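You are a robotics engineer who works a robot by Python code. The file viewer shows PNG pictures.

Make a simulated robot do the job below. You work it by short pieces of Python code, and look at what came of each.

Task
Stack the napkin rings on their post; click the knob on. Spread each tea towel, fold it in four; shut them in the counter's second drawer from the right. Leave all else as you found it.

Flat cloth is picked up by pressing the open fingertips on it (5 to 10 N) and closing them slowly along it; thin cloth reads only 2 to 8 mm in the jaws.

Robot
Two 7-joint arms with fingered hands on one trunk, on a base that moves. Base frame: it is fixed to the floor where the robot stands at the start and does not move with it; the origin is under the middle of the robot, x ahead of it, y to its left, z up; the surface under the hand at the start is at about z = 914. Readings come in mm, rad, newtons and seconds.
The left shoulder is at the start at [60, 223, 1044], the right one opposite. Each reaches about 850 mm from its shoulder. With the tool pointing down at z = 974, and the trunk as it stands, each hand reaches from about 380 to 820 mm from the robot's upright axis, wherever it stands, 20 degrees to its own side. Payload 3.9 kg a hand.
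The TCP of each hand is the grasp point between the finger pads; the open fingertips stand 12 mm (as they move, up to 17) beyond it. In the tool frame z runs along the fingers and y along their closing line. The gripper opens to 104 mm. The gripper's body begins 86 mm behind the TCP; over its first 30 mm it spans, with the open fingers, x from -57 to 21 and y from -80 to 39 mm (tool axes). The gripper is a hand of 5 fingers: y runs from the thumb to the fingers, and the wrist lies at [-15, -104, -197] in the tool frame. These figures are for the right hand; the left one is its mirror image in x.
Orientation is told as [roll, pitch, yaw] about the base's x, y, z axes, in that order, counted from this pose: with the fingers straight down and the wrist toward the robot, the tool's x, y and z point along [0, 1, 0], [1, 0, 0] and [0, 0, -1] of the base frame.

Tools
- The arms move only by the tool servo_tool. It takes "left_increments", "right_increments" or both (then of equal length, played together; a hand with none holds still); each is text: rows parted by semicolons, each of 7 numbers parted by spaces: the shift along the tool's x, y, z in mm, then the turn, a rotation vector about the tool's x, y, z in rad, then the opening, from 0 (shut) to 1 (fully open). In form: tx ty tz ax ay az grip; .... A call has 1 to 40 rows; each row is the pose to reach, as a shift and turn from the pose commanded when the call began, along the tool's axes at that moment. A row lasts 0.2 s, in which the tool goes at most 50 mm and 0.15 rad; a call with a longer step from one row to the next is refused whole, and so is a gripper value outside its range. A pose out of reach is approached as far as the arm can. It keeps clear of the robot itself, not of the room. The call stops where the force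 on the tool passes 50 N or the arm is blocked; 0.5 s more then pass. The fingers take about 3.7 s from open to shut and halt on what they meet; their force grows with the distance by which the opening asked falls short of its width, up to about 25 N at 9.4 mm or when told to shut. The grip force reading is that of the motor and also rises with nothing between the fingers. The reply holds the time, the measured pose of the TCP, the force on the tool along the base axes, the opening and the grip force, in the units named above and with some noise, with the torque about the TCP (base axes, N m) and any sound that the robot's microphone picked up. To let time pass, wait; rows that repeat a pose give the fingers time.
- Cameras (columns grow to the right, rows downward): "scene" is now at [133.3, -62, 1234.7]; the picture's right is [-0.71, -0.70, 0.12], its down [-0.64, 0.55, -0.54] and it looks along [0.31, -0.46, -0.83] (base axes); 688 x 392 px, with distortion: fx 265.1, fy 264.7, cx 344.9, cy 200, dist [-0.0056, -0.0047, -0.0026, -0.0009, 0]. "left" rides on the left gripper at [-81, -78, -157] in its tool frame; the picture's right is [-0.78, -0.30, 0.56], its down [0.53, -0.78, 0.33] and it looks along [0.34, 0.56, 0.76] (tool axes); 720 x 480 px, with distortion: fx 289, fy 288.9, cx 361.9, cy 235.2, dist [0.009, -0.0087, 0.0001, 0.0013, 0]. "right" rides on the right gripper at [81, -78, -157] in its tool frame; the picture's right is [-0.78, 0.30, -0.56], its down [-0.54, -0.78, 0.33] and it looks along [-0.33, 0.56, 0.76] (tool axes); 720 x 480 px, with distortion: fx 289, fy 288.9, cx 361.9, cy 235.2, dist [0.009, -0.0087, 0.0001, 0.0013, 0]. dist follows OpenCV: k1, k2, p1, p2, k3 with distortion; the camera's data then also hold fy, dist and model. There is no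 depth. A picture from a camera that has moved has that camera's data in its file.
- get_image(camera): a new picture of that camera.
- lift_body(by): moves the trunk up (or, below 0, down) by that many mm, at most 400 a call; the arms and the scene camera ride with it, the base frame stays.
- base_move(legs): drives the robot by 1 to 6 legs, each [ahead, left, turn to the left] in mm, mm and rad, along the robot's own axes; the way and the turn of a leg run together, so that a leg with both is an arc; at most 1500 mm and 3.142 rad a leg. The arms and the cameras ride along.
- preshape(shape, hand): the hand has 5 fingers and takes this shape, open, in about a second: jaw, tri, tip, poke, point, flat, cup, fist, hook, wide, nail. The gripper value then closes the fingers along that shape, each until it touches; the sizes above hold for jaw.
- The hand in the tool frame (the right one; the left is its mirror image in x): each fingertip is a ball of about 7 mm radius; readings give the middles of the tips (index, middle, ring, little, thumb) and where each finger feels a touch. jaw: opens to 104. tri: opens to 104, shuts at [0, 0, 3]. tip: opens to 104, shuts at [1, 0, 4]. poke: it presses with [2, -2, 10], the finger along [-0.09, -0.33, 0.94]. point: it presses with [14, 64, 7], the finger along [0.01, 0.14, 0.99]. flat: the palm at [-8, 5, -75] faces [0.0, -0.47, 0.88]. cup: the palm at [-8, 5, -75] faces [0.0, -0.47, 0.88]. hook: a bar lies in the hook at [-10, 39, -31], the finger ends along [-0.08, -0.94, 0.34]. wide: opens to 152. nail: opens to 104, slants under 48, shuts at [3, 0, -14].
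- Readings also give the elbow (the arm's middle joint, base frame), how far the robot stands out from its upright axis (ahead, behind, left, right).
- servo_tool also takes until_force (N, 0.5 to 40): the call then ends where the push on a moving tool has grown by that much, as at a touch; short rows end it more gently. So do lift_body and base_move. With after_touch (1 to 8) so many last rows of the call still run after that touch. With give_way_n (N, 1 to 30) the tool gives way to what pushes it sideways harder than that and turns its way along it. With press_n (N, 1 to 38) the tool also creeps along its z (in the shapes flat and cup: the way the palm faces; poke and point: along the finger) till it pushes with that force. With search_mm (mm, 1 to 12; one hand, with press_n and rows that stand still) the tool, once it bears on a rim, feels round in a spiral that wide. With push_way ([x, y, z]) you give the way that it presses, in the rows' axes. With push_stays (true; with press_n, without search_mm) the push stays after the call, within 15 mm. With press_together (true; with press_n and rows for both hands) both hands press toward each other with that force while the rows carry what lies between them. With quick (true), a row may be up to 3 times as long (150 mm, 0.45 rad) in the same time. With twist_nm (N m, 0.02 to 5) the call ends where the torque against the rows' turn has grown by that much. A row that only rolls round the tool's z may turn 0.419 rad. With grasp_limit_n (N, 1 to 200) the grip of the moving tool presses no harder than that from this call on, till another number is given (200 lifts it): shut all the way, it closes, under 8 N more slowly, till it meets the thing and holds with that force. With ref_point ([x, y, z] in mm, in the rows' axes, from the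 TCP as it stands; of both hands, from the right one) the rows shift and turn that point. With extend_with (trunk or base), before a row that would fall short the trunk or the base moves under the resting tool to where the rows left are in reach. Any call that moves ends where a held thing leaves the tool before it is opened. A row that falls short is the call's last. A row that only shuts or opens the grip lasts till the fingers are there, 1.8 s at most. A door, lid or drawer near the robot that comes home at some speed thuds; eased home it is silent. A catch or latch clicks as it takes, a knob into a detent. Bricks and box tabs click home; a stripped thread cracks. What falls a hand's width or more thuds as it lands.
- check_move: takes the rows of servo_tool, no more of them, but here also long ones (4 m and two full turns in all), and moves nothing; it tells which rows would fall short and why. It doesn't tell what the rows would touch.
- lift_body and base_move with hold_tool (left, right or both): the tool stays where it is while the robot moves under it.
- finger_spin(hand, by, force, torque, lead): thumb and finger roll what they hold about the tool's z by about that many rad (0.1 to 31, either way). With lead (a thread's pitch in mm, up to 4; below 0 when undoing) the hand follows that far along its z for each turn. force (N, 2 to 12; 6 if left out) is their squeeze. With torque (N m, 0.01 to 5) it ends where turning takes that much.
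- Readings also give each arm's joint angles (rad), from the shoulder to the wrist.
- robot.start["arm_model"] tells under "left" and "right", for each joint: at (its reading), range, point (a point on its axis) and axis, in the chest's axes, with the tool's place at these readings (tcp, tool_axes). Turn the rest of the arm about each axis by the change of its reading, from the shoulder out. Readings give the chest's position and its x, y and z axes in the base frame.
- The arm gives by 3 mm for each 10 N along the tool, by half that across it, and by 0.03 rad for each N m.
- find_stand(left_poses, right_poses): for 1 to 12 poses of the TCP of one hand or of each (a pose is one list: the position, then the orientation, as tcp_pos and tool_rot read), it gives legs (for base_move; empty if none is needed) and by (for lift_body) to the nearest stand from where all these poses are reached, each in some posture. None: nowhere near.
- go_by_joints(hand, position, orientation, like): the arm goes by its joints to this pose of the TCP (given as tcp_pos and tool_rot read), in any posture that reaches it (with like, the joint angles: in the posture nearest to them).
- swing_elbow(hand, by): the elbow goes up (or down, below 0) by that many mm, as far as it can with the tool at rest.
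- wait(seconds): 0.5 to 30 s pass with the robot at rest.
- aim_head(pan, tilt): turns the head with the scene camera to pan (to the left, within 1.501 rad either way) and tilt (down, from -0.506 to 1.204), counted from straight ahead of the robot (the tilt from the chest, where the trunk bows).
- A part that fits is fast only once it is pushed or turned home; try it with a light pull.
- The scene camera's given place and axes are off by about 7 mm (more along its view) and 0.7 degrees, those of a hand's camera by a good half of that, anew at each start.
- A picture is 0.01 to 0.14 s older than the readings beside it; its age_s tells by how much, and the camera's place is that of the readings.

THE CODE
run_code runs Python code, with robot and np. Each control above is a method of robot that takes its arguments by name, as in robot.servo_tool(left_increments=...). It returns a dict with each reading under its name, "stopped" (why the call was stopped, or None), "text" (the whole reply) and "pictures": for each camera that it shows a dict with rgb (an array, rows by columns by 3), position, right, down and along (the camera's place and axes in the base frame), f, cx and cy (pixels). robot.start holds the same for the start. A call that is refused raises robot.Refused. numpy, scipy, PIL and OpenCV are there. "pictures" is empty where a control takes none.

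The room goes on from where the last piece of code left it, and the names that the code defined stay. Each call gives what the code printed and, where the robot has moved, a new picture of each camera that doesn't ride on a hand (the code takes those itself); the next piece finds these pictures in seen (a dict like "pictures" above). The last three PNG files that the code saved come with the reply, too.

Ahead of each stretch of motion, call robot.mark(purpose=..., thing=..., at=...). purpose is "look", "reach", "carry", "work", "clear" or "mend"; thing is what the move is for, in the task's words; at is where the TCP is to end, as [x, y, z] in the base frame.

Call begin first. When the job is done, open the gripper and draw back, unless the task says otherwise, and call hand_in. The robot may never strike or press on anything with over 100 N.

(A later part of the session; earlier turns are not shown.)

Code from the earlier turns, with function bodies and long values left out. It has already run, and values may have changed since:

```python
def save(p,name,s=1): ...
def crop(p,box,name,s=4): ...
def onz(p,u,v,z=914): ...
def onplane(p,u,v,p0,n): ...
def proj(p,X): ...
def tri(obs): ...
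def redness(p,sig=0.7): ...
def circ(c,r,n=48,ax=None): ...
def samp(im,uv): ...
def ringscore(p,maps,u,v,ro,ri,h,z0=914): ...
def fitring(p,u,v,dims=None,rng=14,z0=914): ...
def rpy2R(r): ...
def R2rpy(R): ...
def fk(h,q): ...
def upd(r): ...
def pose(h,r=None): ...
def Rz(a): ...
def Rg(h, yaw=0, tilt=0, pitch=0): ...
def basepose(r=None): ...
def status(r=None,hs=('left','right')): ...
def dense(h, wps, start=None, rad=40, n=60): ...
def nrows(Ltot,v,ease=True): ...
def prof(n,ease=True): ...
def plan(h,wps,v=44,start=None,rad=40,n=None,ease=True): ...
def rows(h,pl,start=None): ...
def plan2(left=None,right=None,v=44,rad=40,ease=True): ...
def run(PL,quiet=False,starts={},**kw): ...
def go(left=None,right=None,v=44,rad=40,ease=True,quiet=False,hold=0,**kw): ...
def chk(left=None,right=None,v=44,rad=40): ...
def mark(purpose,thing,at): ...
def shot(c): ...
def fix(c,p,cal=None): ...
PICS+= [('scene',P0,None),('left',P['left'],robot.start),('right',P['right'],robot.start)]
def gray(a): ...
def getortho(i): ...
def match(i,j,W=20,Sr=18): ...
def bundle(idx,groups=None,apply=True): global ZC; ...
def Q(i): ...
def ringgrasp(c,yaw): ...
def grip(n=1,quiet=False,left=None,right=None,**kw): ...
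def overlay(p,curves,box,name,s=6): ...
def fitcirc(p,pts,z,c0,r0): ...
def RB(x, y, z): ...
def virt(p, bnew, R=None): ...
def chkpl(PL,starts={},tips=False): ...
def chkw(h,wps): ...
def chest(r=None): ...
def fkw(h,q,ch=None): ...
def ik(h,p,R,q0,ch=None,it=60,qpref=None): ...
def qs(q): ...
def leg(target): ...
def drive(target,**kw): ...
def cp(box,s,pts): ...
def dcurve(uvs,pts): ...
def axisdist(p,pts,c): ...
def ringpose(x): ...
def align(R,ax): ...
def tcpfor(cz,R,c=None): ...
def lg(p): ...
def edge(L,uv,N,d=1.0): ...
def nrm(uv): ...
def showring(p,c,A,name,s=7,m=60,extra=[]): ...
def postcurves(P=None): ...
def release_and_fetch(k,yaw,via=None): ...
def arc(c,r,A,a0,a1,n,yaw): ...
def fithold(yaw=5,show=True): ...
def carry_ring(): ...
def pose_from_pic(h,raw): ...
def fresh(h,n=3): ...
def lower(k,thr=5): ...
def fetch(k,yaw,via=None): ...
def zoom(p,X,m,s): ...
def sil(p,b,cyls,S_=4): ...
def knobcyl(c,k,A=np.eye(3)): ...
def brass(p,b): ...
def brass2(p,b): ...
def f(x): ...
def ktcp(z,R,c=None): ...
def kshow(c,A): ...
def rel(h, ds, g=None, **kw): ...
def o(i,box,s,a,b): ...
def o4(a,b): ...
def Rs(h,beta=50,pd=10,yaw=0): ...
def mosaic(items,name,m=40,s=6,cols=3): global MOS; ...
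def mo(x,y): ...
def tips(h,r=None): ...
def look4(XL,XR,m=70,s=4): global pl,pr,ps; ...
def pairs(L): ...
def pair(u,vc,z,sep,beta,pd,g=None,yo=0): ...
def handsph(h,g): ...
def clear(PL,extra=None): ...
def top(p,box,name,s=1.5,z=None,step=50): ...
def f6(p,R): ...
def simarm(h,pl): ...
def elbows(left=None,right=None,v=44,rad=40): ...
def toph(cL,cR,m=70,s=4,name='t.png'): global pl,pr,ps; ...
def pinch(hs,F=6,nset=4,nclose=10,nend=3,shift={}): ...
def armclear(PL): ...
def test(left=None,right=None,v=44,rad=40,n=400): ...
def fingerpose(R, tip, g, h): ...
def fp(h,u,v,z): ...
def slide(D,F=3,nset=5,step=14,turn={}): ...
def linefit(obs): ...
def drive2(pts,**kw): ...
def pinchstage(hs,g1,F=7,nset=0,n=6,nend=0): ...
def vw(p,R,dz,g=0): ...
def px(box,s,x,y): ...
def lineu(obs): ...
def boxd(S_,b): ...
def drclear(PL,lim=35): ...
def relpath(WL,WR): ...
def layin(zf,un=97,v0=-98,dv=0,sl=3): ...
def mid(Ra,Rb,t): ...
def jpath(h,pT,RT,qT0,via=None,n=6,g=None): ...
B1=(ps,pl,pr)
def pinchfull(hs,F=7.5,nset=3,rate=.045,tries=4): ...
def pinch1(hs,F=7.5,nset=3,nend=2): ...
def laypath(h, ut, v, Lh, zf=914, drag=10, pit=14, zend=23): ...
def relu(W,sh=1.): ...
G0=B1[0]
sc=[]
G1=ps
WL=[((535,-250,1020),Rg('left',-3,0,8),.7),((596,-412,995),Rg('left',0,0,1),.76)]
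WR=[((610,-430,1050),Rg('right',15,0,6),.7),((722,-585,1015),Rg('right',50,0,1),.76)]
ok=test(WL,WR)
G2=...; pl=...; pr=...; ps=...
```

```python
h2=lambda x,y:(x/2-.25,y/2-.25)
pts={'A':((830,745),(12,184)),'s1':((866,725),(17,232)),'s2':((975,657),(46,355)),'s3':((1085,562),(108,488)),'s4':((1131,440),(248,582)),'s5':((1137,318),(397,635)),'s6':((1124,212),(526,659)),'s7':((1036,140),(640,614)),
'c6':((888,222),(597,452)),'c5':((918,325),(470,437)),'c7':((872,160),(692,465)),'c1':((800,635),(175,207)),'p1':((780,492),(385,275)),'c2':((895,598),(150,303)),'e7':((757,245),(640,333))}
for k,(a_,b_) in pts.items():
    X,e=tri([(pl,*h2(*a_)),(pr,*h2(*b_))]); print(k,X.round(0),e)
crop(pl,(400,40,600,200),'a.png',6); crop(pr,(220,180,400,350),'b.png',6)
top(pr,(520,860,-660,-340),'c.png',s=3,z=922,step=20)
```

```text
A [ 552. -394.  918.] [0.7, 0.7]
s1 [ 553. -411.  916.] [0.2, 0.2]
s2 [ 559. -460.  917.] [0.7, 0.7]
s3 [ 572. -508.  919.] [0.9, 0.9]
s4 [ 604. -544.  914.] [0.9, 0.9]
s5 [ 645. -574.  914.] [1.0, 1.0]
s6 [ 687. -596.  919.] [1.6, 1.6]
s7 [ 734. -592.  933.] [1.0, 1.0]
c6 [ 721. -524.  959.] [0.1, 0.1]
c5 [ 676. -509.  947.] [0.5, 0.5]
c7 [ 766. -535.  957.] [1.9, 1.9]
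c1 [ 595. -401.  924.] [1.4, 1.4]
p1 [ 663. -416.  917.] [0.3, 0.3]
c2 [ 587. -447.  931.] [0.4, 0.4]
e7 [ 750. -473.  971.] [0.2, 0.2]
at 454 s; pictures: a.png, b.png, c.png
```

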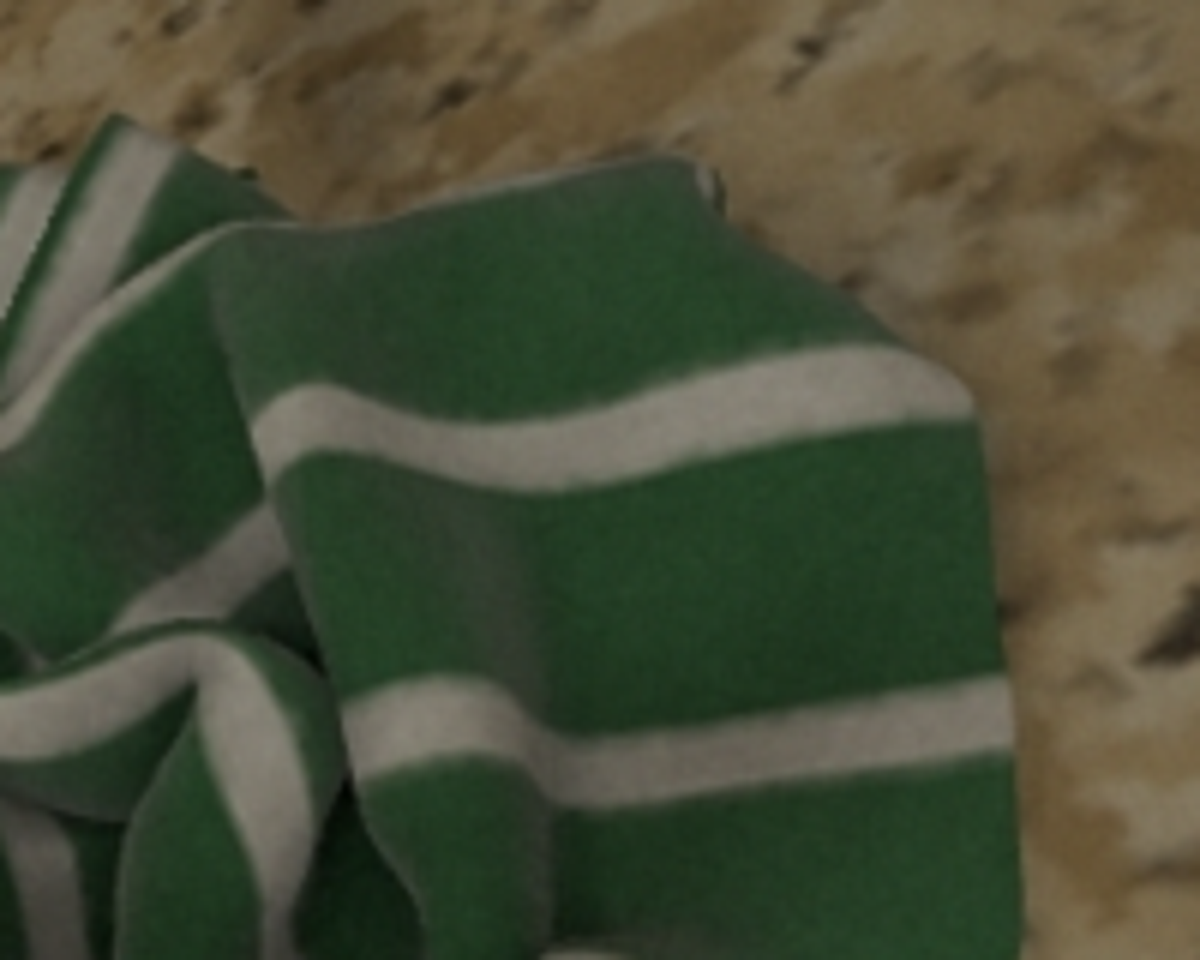

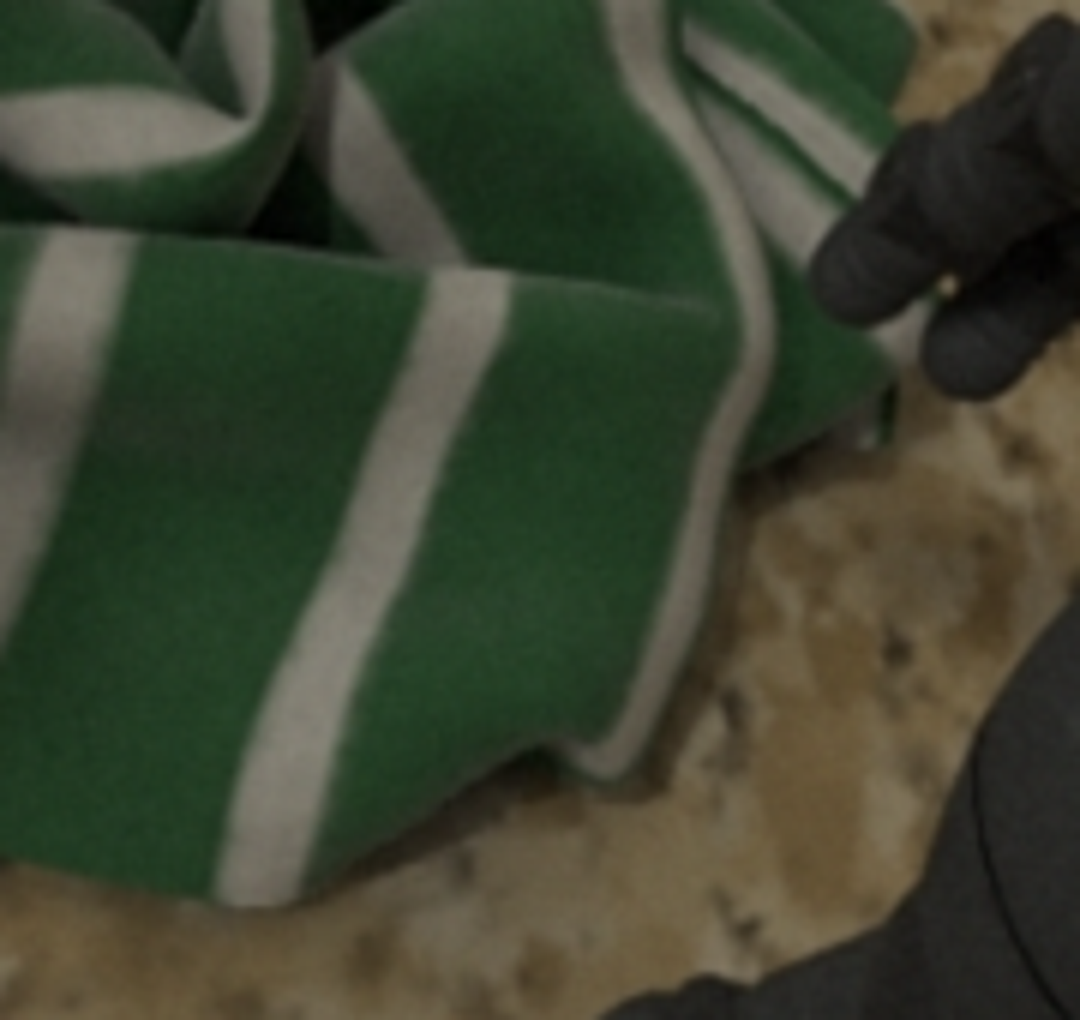

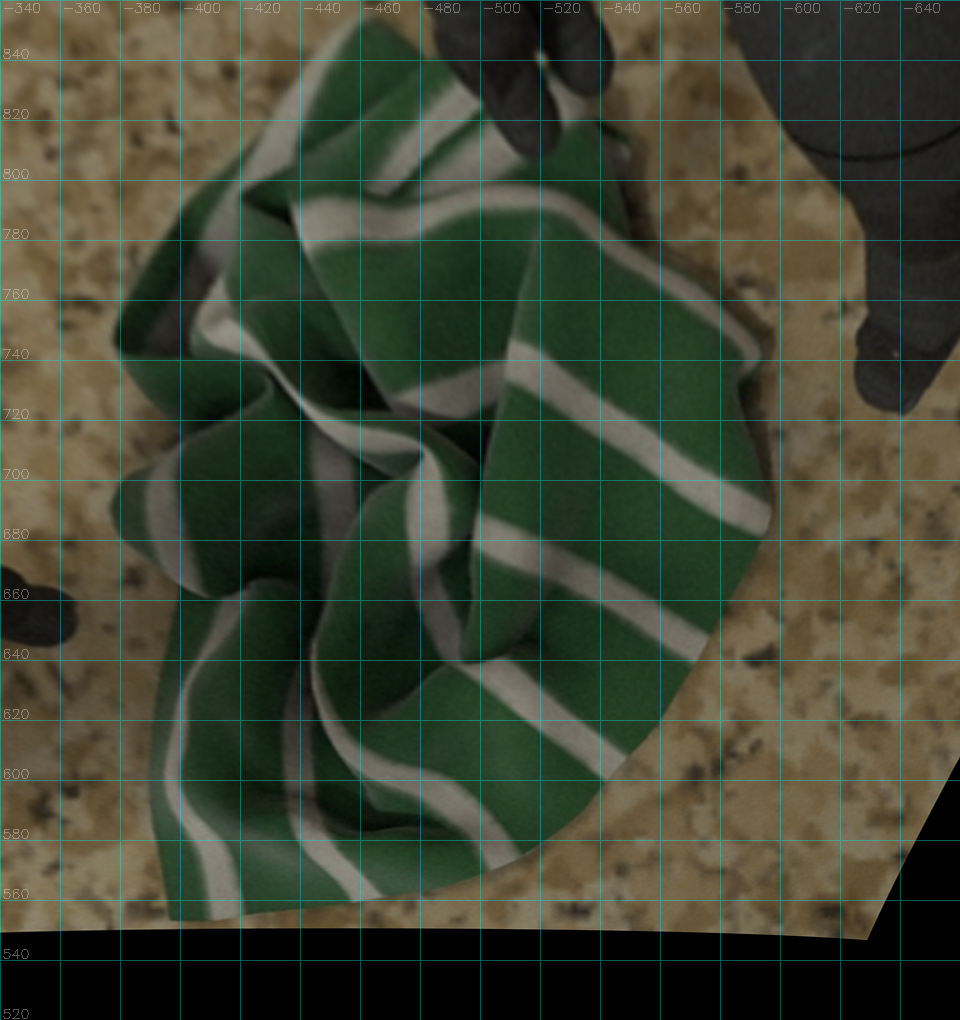

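```python
print('side splash foot',onz(G1,527,106,914),onz(G1,620,215,914))
for h in('left','right'): fresh(h,2)
def thumbpose(R,tip,g): return np.array(tip,float)-R@[0,-(52*g+8),2.8]
for yaw in(48,56):
    RBg=Rg('right',yaw,0,48); d_=np.array([np.cos(np.radians(60)),np.sin(np.radians(60)),0]); E=np.array([718,-590,0.])
    T0=E-24*d_+[0,0,925]; T1=E+22*d_+[0,0,927]
    WR=[(thumbpose(RBg,T0-d_*4+[0,0,30],.45),RBg,.45),(thumbpose(RBg,T0,.4),RBg,.4),(thumbpose(RBg,T1,.4),RBg,.4)]
    WL=[((599,-416,950),Rg('left',3,0,1),.62),((599,-416,931),Rg('left',3,0,1),.6)]
    test(WL,WR); elbows(WL,WR); print('wrist',WR[1][0]+RBg@[-15,-104,-197])
```

```text
side splash foot [ 966.7 -844.3  914. ] [ 513.  -869.3  914. ]
10 rows: every row is in reach {'l:counter': 7, 'r:counter': 5, 'r:rwall': 24} {}
  left lowest elbow [ 395.6 -119.  1134.9] end [ 395.6 -119.  1134.9] 1.40 -0.25 -1.53 1.08 0.71 -1.44 1.42 min v -119.0
  right lowest elbow [ 310.4 -657.  1036.2] end [ 315.7 -650.8 1036.2] 0.90 0.63 -0.44 0.70 2.23 -1.05 -1.59 min v -693.0
wrist [ 584.1 -768.6 1002.8]
10 rows: every row is in reach {'l:counter': 7, 'r:counter': 5, 'r:rwall': 9} {}
  left lowest elbow [ 395.6 -119.  1134.9] end [ 395.6 -119.  1134.9] 1.40 -0.25 -1.53 1.08 0.71 -1.44 1.42 min v -119.0
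  right lowest elbow [ 332.6 -660.2 1076.8] end [ 372.1 -611.8 1096.3] 1.19 0.49 -0.50 0.13 2.20 -1.39 -1.81 min v -679.0
wrist [ 607.3 -784.  1002.8]
at 454 s; pictures: scene
```

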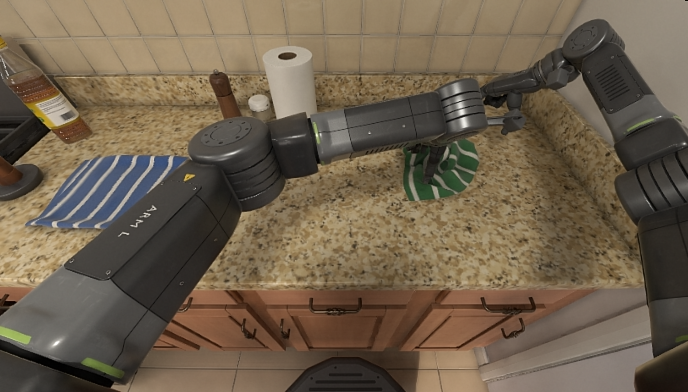

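```python
RBg=Rg('right',48,0,48); RA=Rg('left',3,0,1)
WR=[(thumbpose(RBg,T0-d_*4+[0,0,30],.45),RBg,.45),(thumbpose(RBg,T0,.4),RBg,.4)]
WL=[((599,-416,950),RA,.62),((599,-416,932),RA,.6)]
mark('reach','green tea towel',WR[-1][0])
r=go(WL,WR,v=36)
ps=shot('scene'); pl=shot('left'); pr=shot('right'); save(pl,'b.png',2); crop(pr,(160,120,520,420),'c.png',3)
print(tips('left')[[0,1,4]].round(1),tips('right')[[0,1,4]].round(1))
```

```text
t 456.8 stopped: None base [  74.  -242.4] 1.047323539881109 chest [  51.7 -248.9 1195.7]
  left [ 599.9 -416.4  931.8] rpy [ 0.4 -1.3  2.9] F [-0.1  0.1 -0.1] w 63.2 gf 0.1 elbow [ 395.8 -117.  1140. ] q 1.42 -0.24 -1.55 1.09 0.72 -1.43 1.43
  right [ 717.1 -597.6  948.2] rpy [ -0.2 -48.2  48.5] F [-0.8 -1.7  0. ] w 40.6 gf 0.0 elbow [ 296.5 -670.3 1037. ] q 0.86 0.70 -0.41 0.72 2.27 -1.12 -1.60
   > left joints allow a turn about the tool's z of: [1.745, -0.349]
   > right joints allow a turn about the tool's z of: [0.873, -0.175]
[[ 639.1 -423.1  928.1]
 [ 638.4 -405.1  928.3]
 [ 560.8 -417.9  927.7]] [[ 725.7 -575.9  966.7]
 [ 737.8 -586.9  966.9]
 [ 706.  -610.4  925.9]]
at 457 s; pictures: scene, b.png, c.png
```

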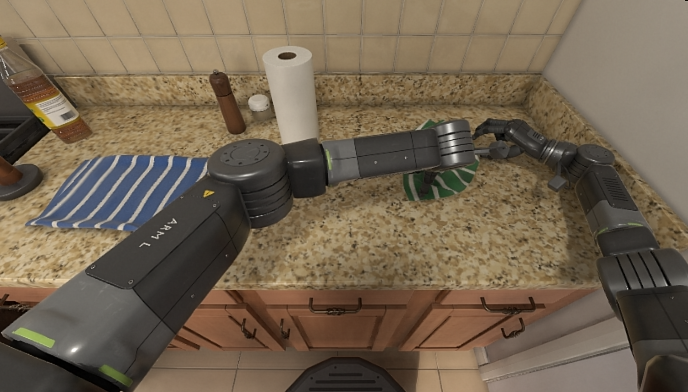

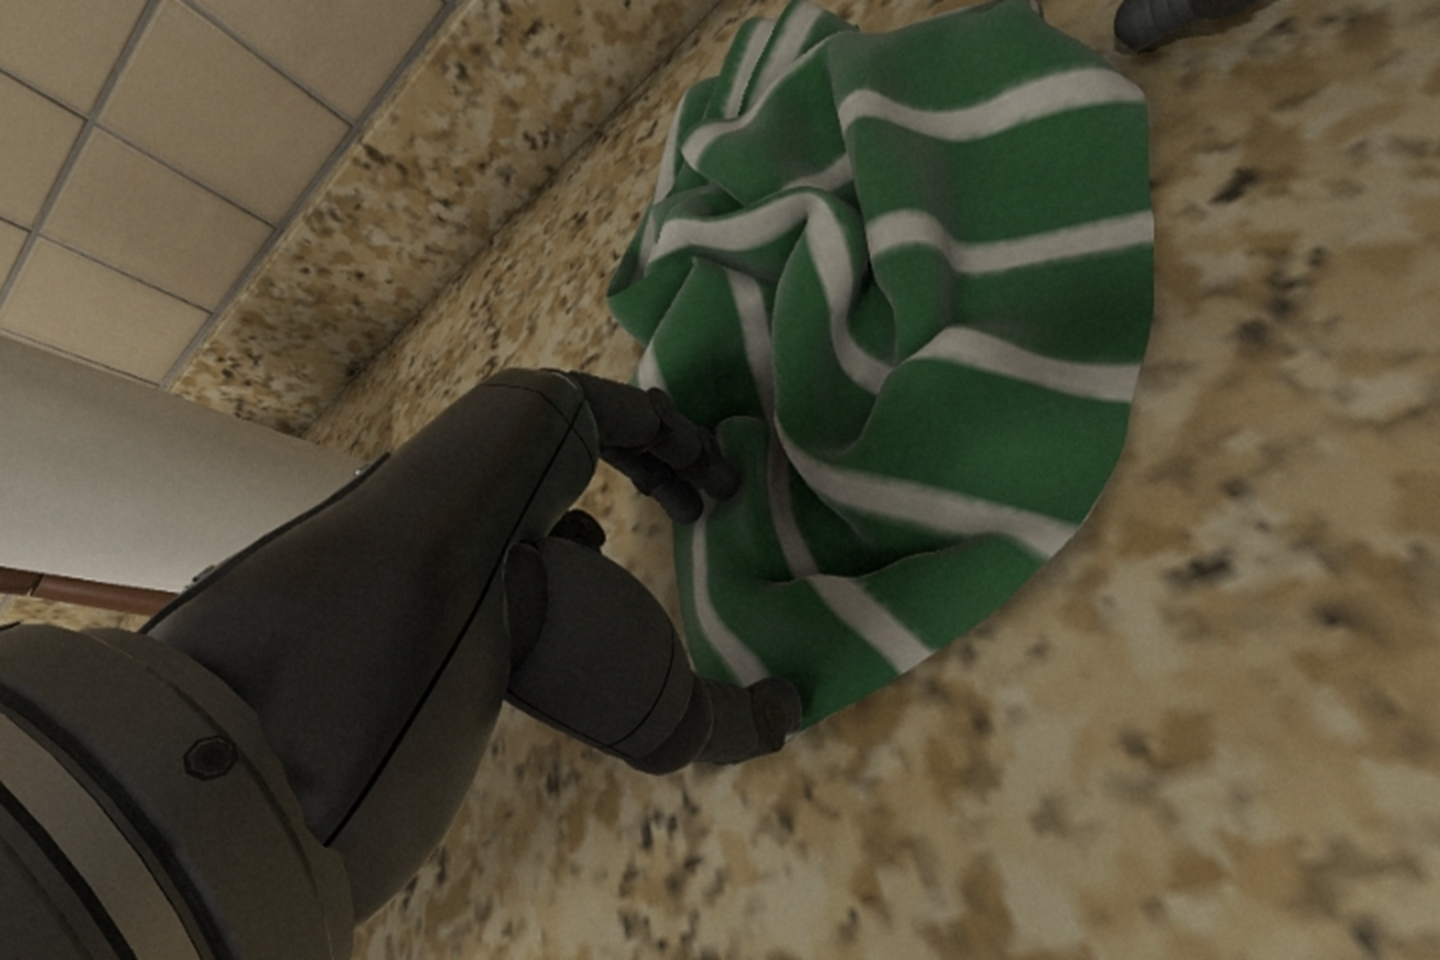

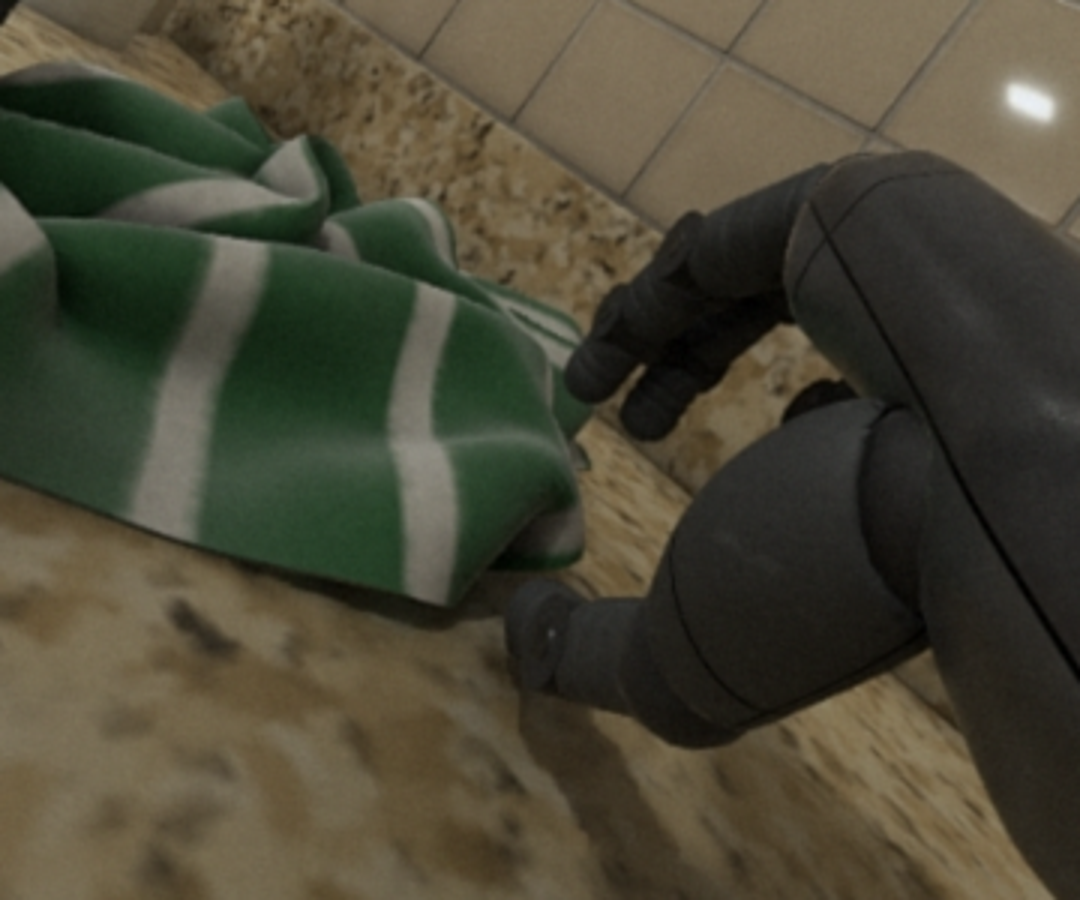

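```python
bb=(160,120); b2=(220,180)
print('apex',tri([(pr,*px(bb,3,562,488)),(G2[2],*px(b2,6,548,742))]))
print('corner',tri([(pr,*px(bb,3,580,560)),(G2[2],*px(b2,6,612,780))]))
print('s6 right side',tri([(pr,*px(bb,3,447,606)),(G2[2],*px(b2,6,300,902))]))
print('apex L',tri([(pr,*px(bb,3,562,488)),(G2[1],*px((400,40),6,690,165))]))
for t in(0.25,.5,.75): print(onplane(pr,*px(bb,3,447+(562-447)*t,606+(488-606)*t),np.array([710,-592,930.]),np.array([.25,.97,0])).round(1))
```

```text
apex (array([ 723.3, -587.2,  942.4]), [0.7, 0.7])
corner (array([ 739. , -594.6,  928. ]), [0.9, 0.9])
s6 right side (array([ 693.1, -597.5,  918.6]), [0.2, 0.2])
apex L (array([ 726.9, -587.1,  942.6]), [1.2, 1.2])
[ 707.8 -591.4  920.3]
[ 709.6 -591.9  928.7]
[ 711.3 -592.3  937.1]
at 457 s; pictures: none, as the robot has not moved
```

```python
fresh('right',2)
E=np.array([721,-589,0.])
Ts=[(E-14*d_+[0,0,925],.4),(E-3*d_+[0,0,925],.4),(E+8*d_+[0,0,925.5],.4),(E+17*d_+[0,0,927],.38),(E+21*d_+[0,0,929],.34)]
mark('reach','green tea towel',thumbpose(RBg,E+22*d_+[0,0,941],0))
r=run({'right':[(thumbpose(RBg,t,g),RBg,g) for t,g in Ts]},quiet=True); print(r['stopped'])
pr=shot('right'); crop(pr,(160,120,520,420),'c.png',3); pl=shot('left'); crop(pl,(380,0,680,200),'b.png',3)
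```

```text
None
at 458 s; pictures: scene, c.png, b.png
```

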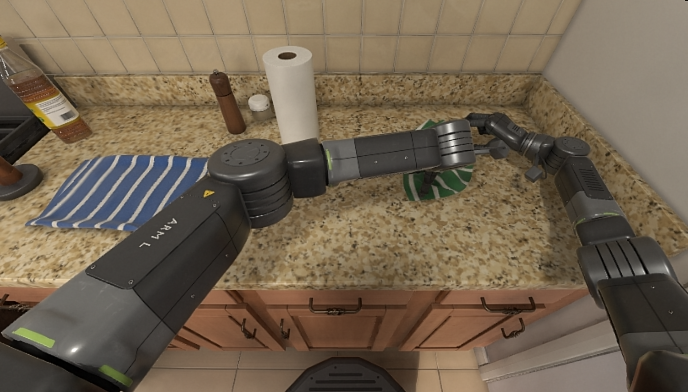

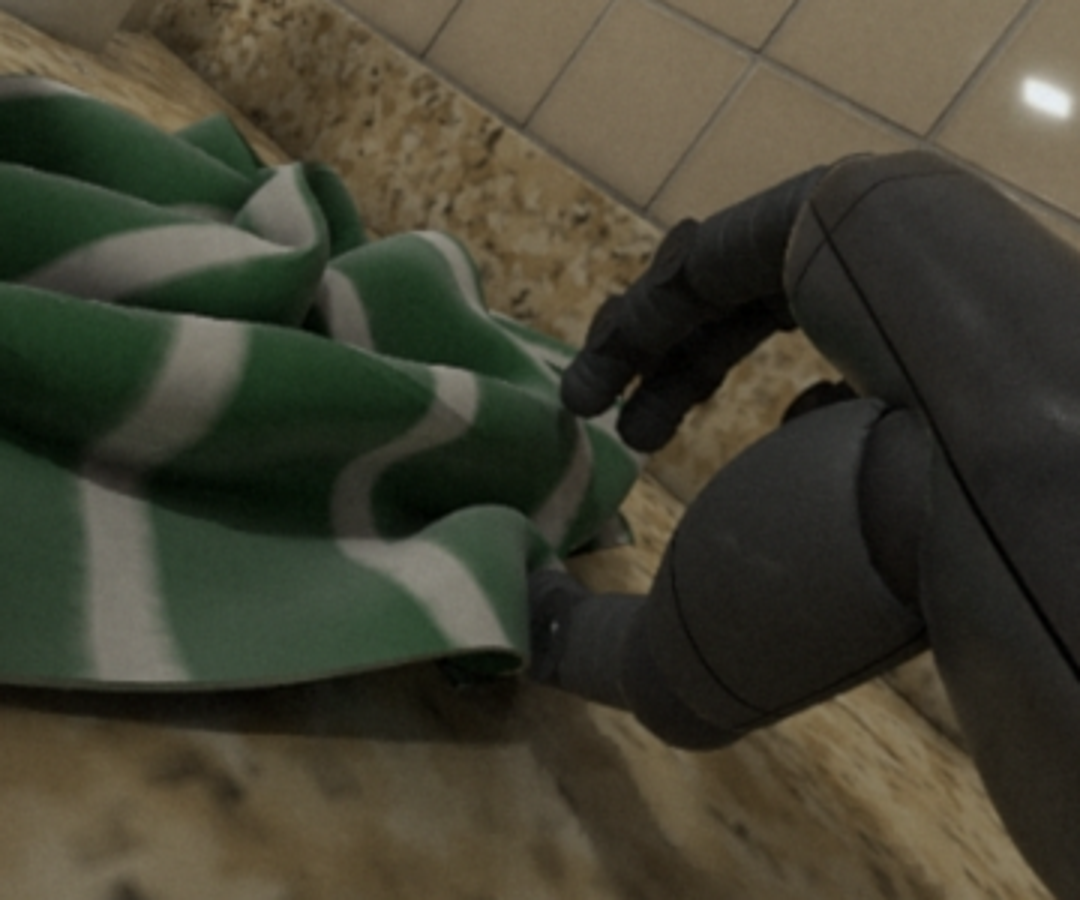

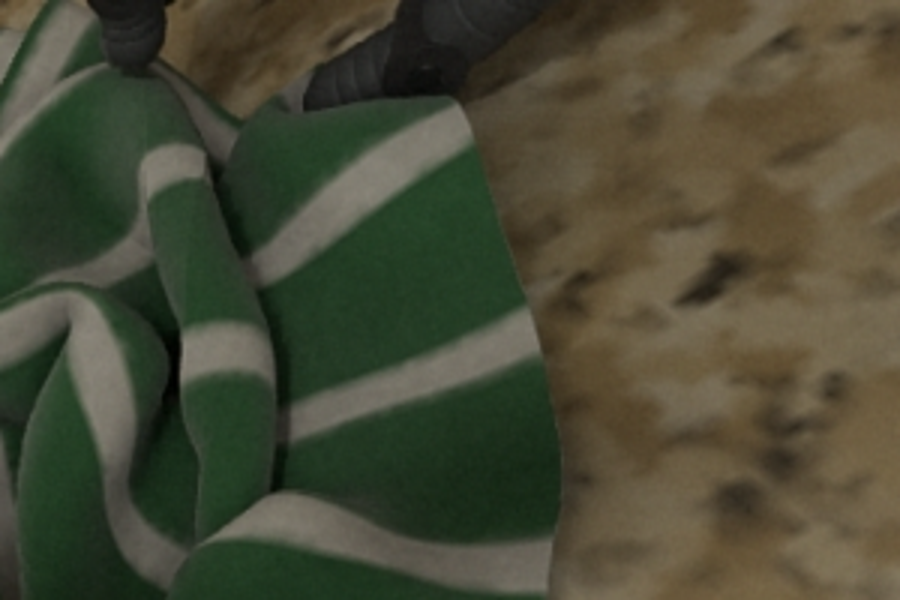

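```python
crop(pr,(270,240,400,380),'c.png',8); crop(pl,(430,0,570,90),'b.png',8); ps=shot('scene'); crop(ps,(440,105,530,185),'a.png',10)
print(tips('right')[[0,1,4]].round(1))
bl_=(380,0)
print('s6 end',tri([(pr,*px(bb,3,485,645)),(pl,*px(bl_,3,463,128))]))
print('s5 end',tri([(pr,*px(bb,3,140,682)),(pl,*px(bl_,3,533,332))]))
print('s6 valley',tri([(pr,*px(bb,3,355,540)),(pl,*px(bl_,3,255,272))]))
print('hump',tri([(pr,*px(bb,3,495,508)),(pl,*px(bl_,3,255,125))]))
```

```text
[[ 749.  -540.5  964.7]
 [ 761.9 -551.8  965. ]
 [ 732.4 -571.6  928.6]]
s6 end (array([ 694.4, -581.2,  932.4]), [1.0, 1.0])
s5 end (array([ 649.4, -567.5,  919.6]), [0.5, 0.5])
s6 valley (array([ 712.2, -538.1,  917.6]), [0.1, 0.1])
hump (array([ 726.9, -552.4,  939. ]), [1.3, 1.3])
at 458 s; pictures: c.png, b.png, a.png
```

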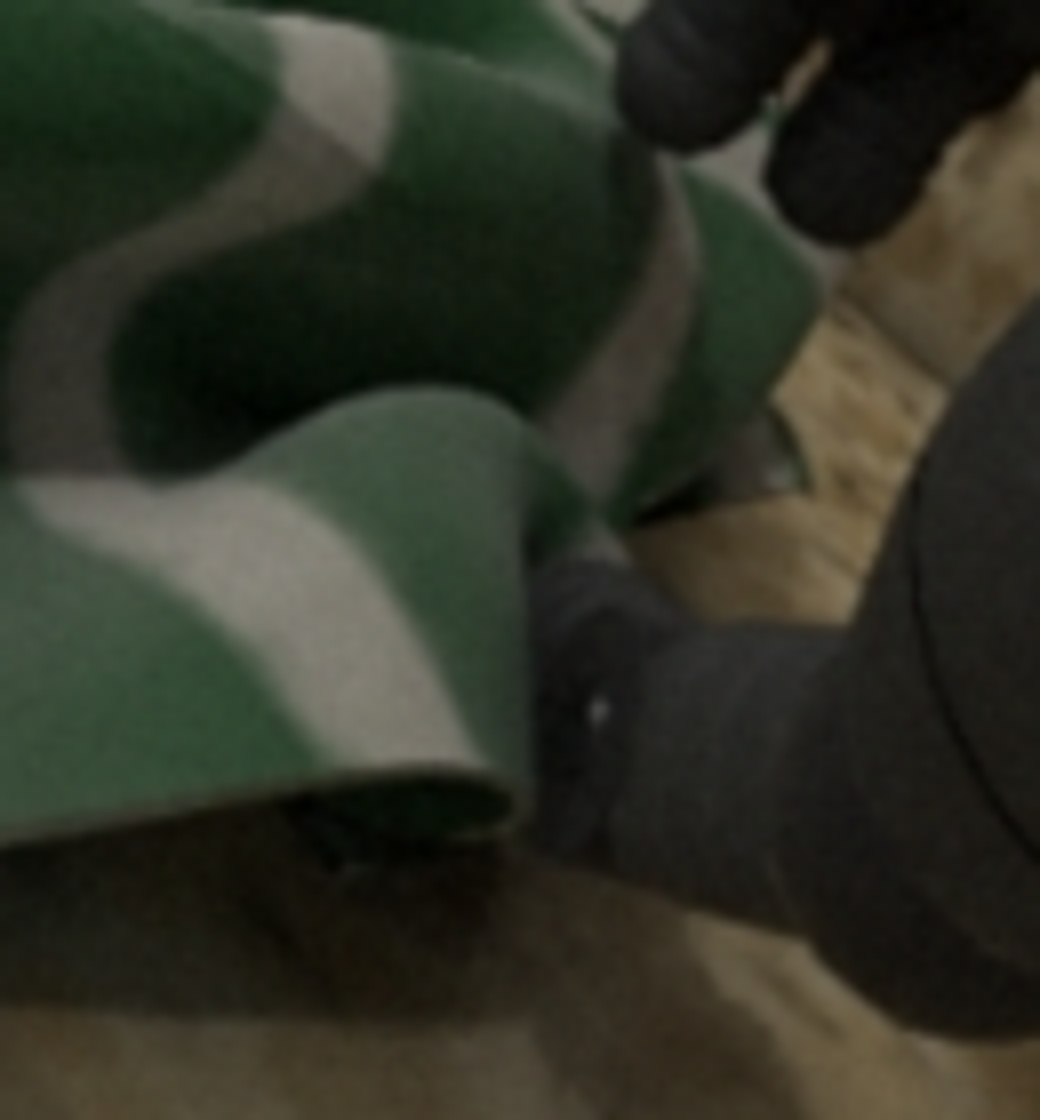

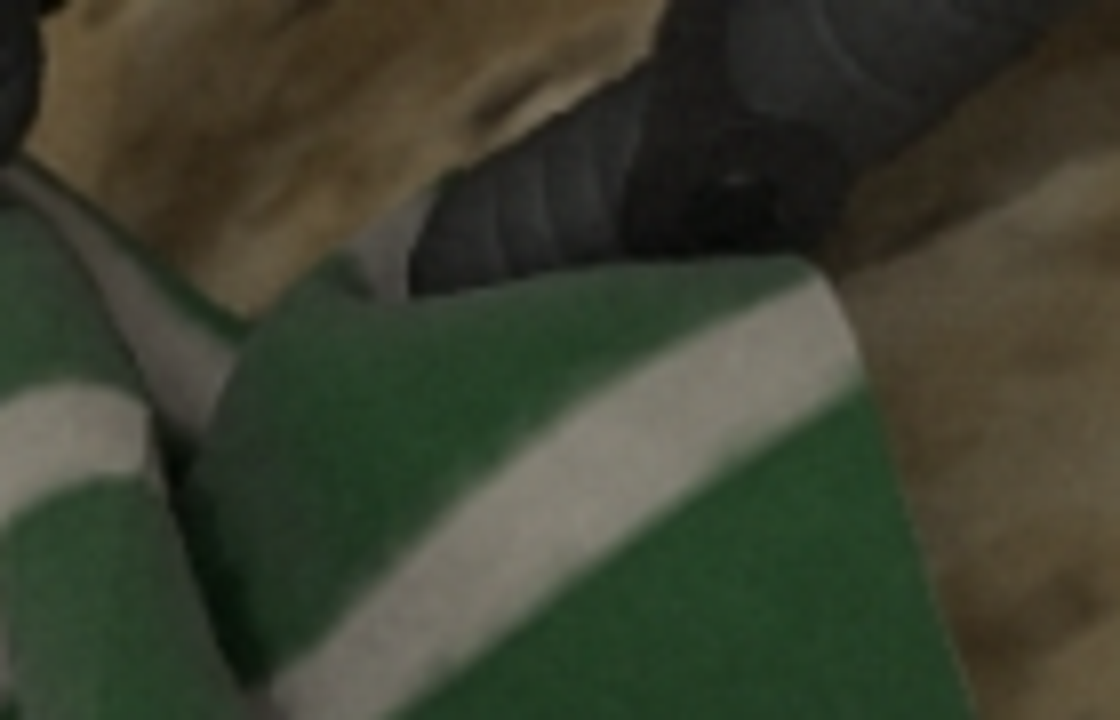

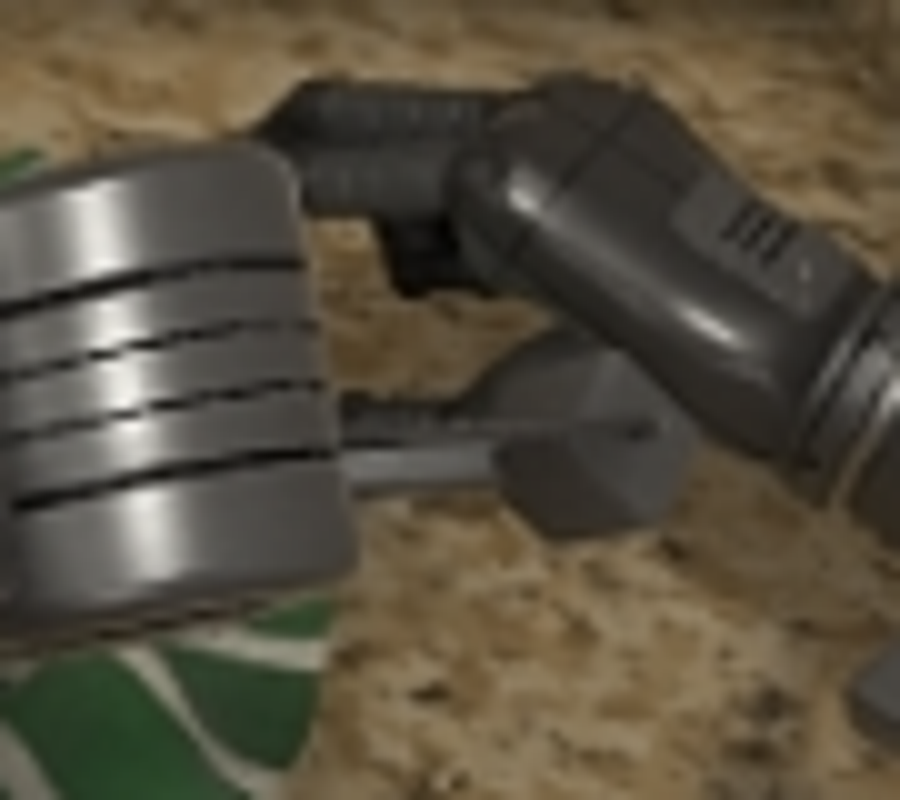

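```python
b8r=(270,240); b8l=(430,0)
print('s7 at thumb',tri([(pr,*px(b8r,8,597,540)),(pl,*px(b8l,8,385,245))]))
print('s7 low',tri([(pr,*px(b8r,8,580,455)),(pl,*px(b8l,8,215,385))]))
print('s7 up',tri([(pr,*px(b8r,8,668,200)),(pl,*px(b8l,8,30,185))]))
print('hump top',tri([(pr,*px(b8r,8,440,390)),(pl,*px(b8l,8,285,320))]))
print('s6 crest',tri([(pr,*px(b8r,8,335,90)),(pl,*px(b8l,8,100,430))]))
top(pl,(660,800,-620,-480),'b.png',s=6,z=932,step=20); top(pr,(660,800,-620,-480),'c.png',s=6,z=932,step=20)
```

```text
s7 at thumb (array([ 735.8, -565.2,  934.8]), [0.5, 0.5])
s7 low (array([ 747. , -552.2,  931. ]), [4.5, 4.5])
s7 up (array([ 751.4, -544.3,  953.8]), [1.8, 1.8])
hump top (array([ 726. , -552.9,  939.9]), [1.6, 1.6])
s6 crest (array([ 715.6, -535.1,  952.5]), [0.2, 0.2])
at 458 s; pictures: b.png, c.png
```

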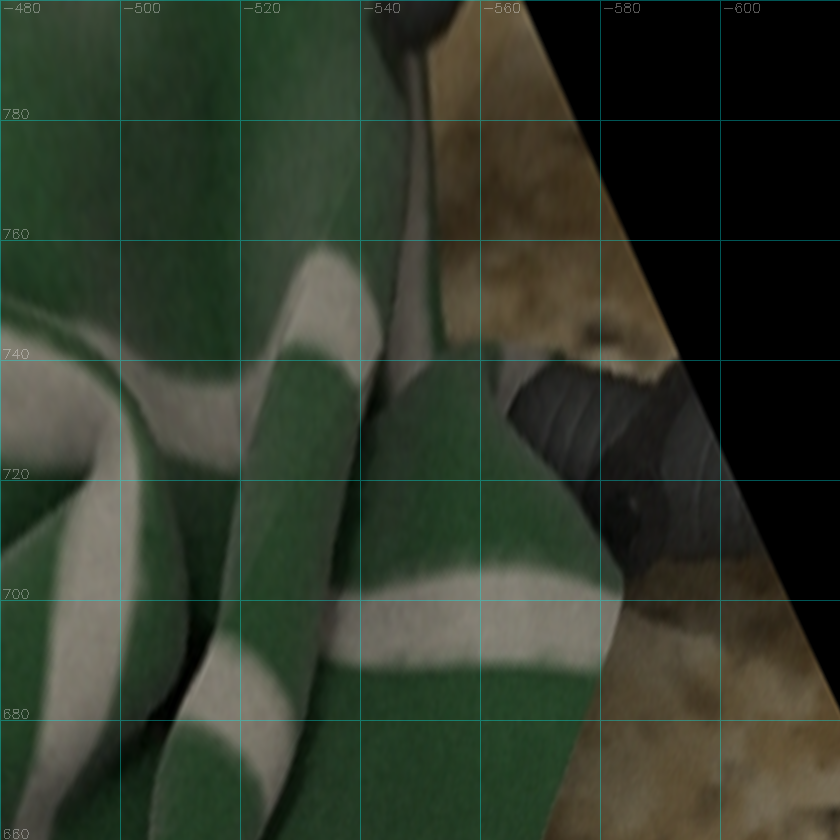

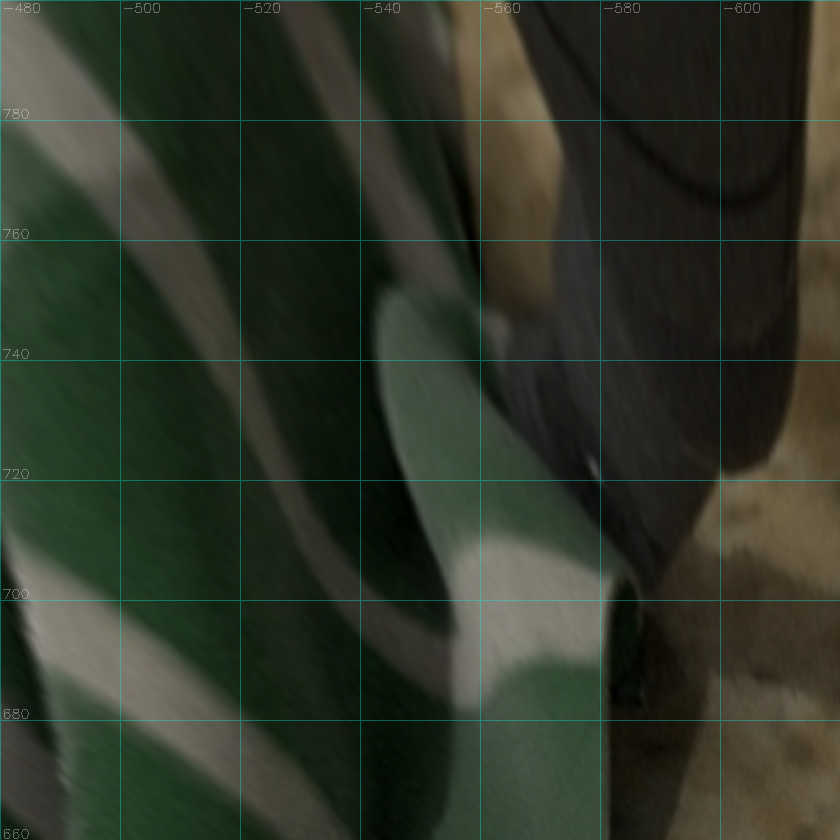

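```python
fresh('right',2)
T=tips('right')[4]; dd=np.array([.3,.954,0])
Ts=[(T+[0,-2,-5.5],.34),(T-12*dd+[0,0,-6],.34),(T-25*dd+[0,0,-6],.34),(T-38*dd+[0,0,-4],.36),(T-46*dd+[0,0,8],.41),(T-48*dd+[0,0,22],.46)]
mark('mend','green tea towel',thumbpose(RBg,*Ts[-1]))
PL={'right':[(thumbpose(RBg,t,g),RBg,g) for t,g in Ts]}; print(clear(PL))
r=run(PL)
pr=shot('right'); crop(pr,(160,120,520,420),'c.png',3); pl=shot('left'); crop(pl,(380,0,680,200),'b.png',3)
```

```text
{'r:counter': 2, 'r:rwall': 19}
t 460.2 stopped: None base [  74.  -242.4] 1.047323539881109 chest [  51.8 -248.9 1195.7]
  right [ 731.3 -603.4  977. ] rpy [  0.1 -48.   47.8] F [-1.  -1.9 -0.6] w 47.6 gf 0.2 elbow [ 311.2 -666.9 1053. ] q 0.94 0.69 -0.40 0.67 2.21 -1.14 -1.54
   > right joints allow a turn about the tool's z of: [0.698, -0.175]
at 460 s; pictures: scene, c.png, b.png
```

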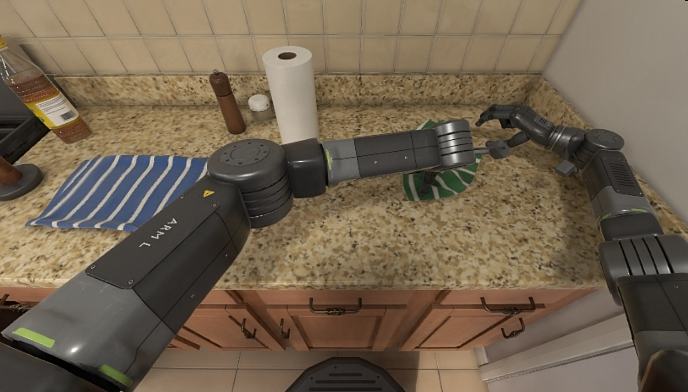

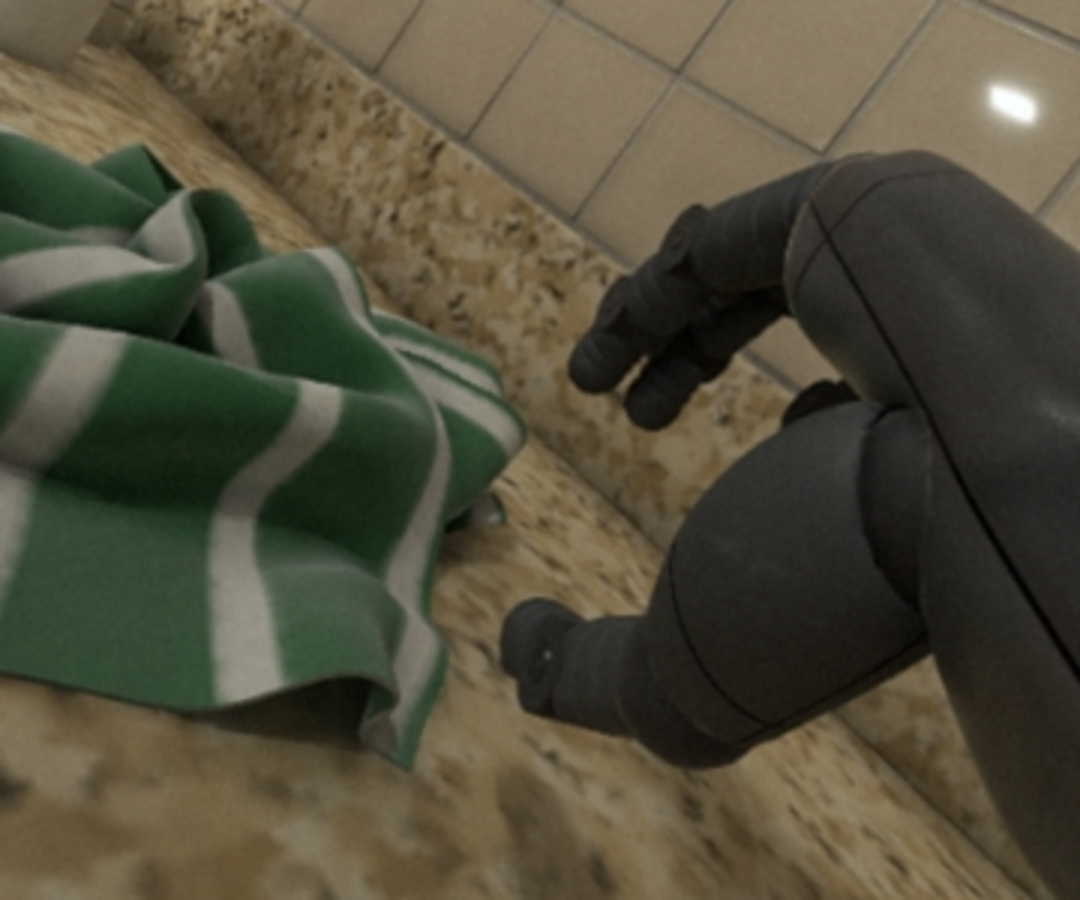

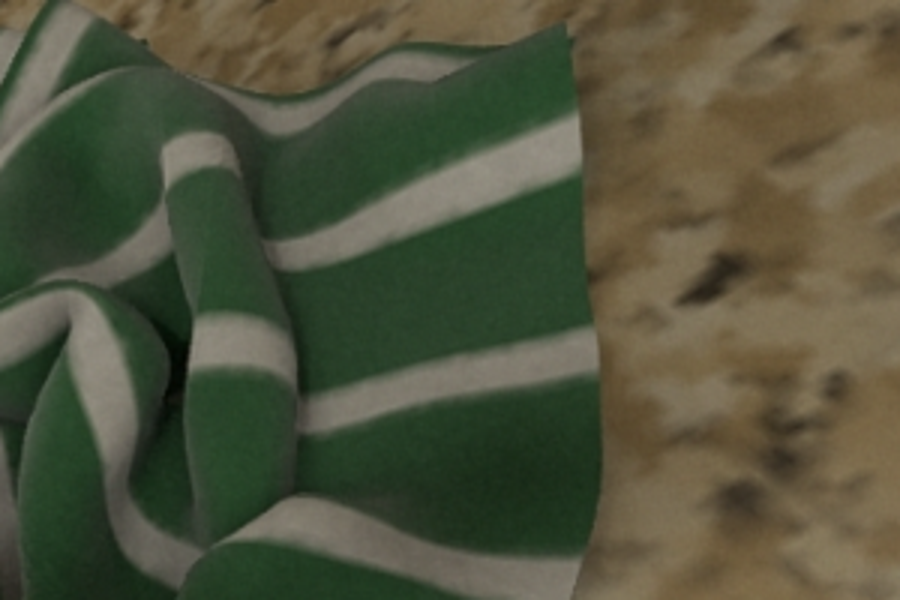

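```python
print('s6 end',tri([(pr,*px(bb,3,250,697)),(pl,*px(bl_,3,580,143))]))
print('apex',tri([(pr,*px(bb,3,365,680)),(pl,*px(bl_,3,565,25))]))
print('corner',onz(pr,*px(bb,3,410,770),917))
print('s6 valley',tri([(pr,*px(bb,3,235,520)),(pl,*px(bl_,3,275,255))]))
print('s7 hump',tri([(pr,*px(bb,3,428,635)),(pl,*px(bl_,3,400,62))]))
print('s7 valley',tri([(pr,*px(bb,3,408,585)),(pl,*px(bl_,3,285,118))]))
print('s6 crest',tri([(pr,*px(bb,3,320,395)),(pl,*px(bl_,3,200,150))]))
top(pr,(660,800,-640,-480),'c.png',s=6,z=920,step=20); top(pl,(660,800,-640,-480),'b.png',s=6,z=920,step=20)
```

```text
s6 end (array([ 681.4, -595.6,  921.7]), [0.2, 0.2])
apex (array([ 698.2, -603.8,  932. ]), [1.5, 1.5])
corner [ 711.8 -615.6  917. ]
s6 valley (array([ 711.3, -543.2,  918.9]), [0.1, 0.1])
s7 hump (array([ 736.7, -588.5,  922.7]), [0.8, 0.8])
s7 valley (array([ 754.4, -566.2,  917.4]), [0.6, 0.6])
s6 crest (array([ 716.3, -538.1,  952.5]), [0.3, 0.3])
at 460 s; pictures: c.png, b.png
```

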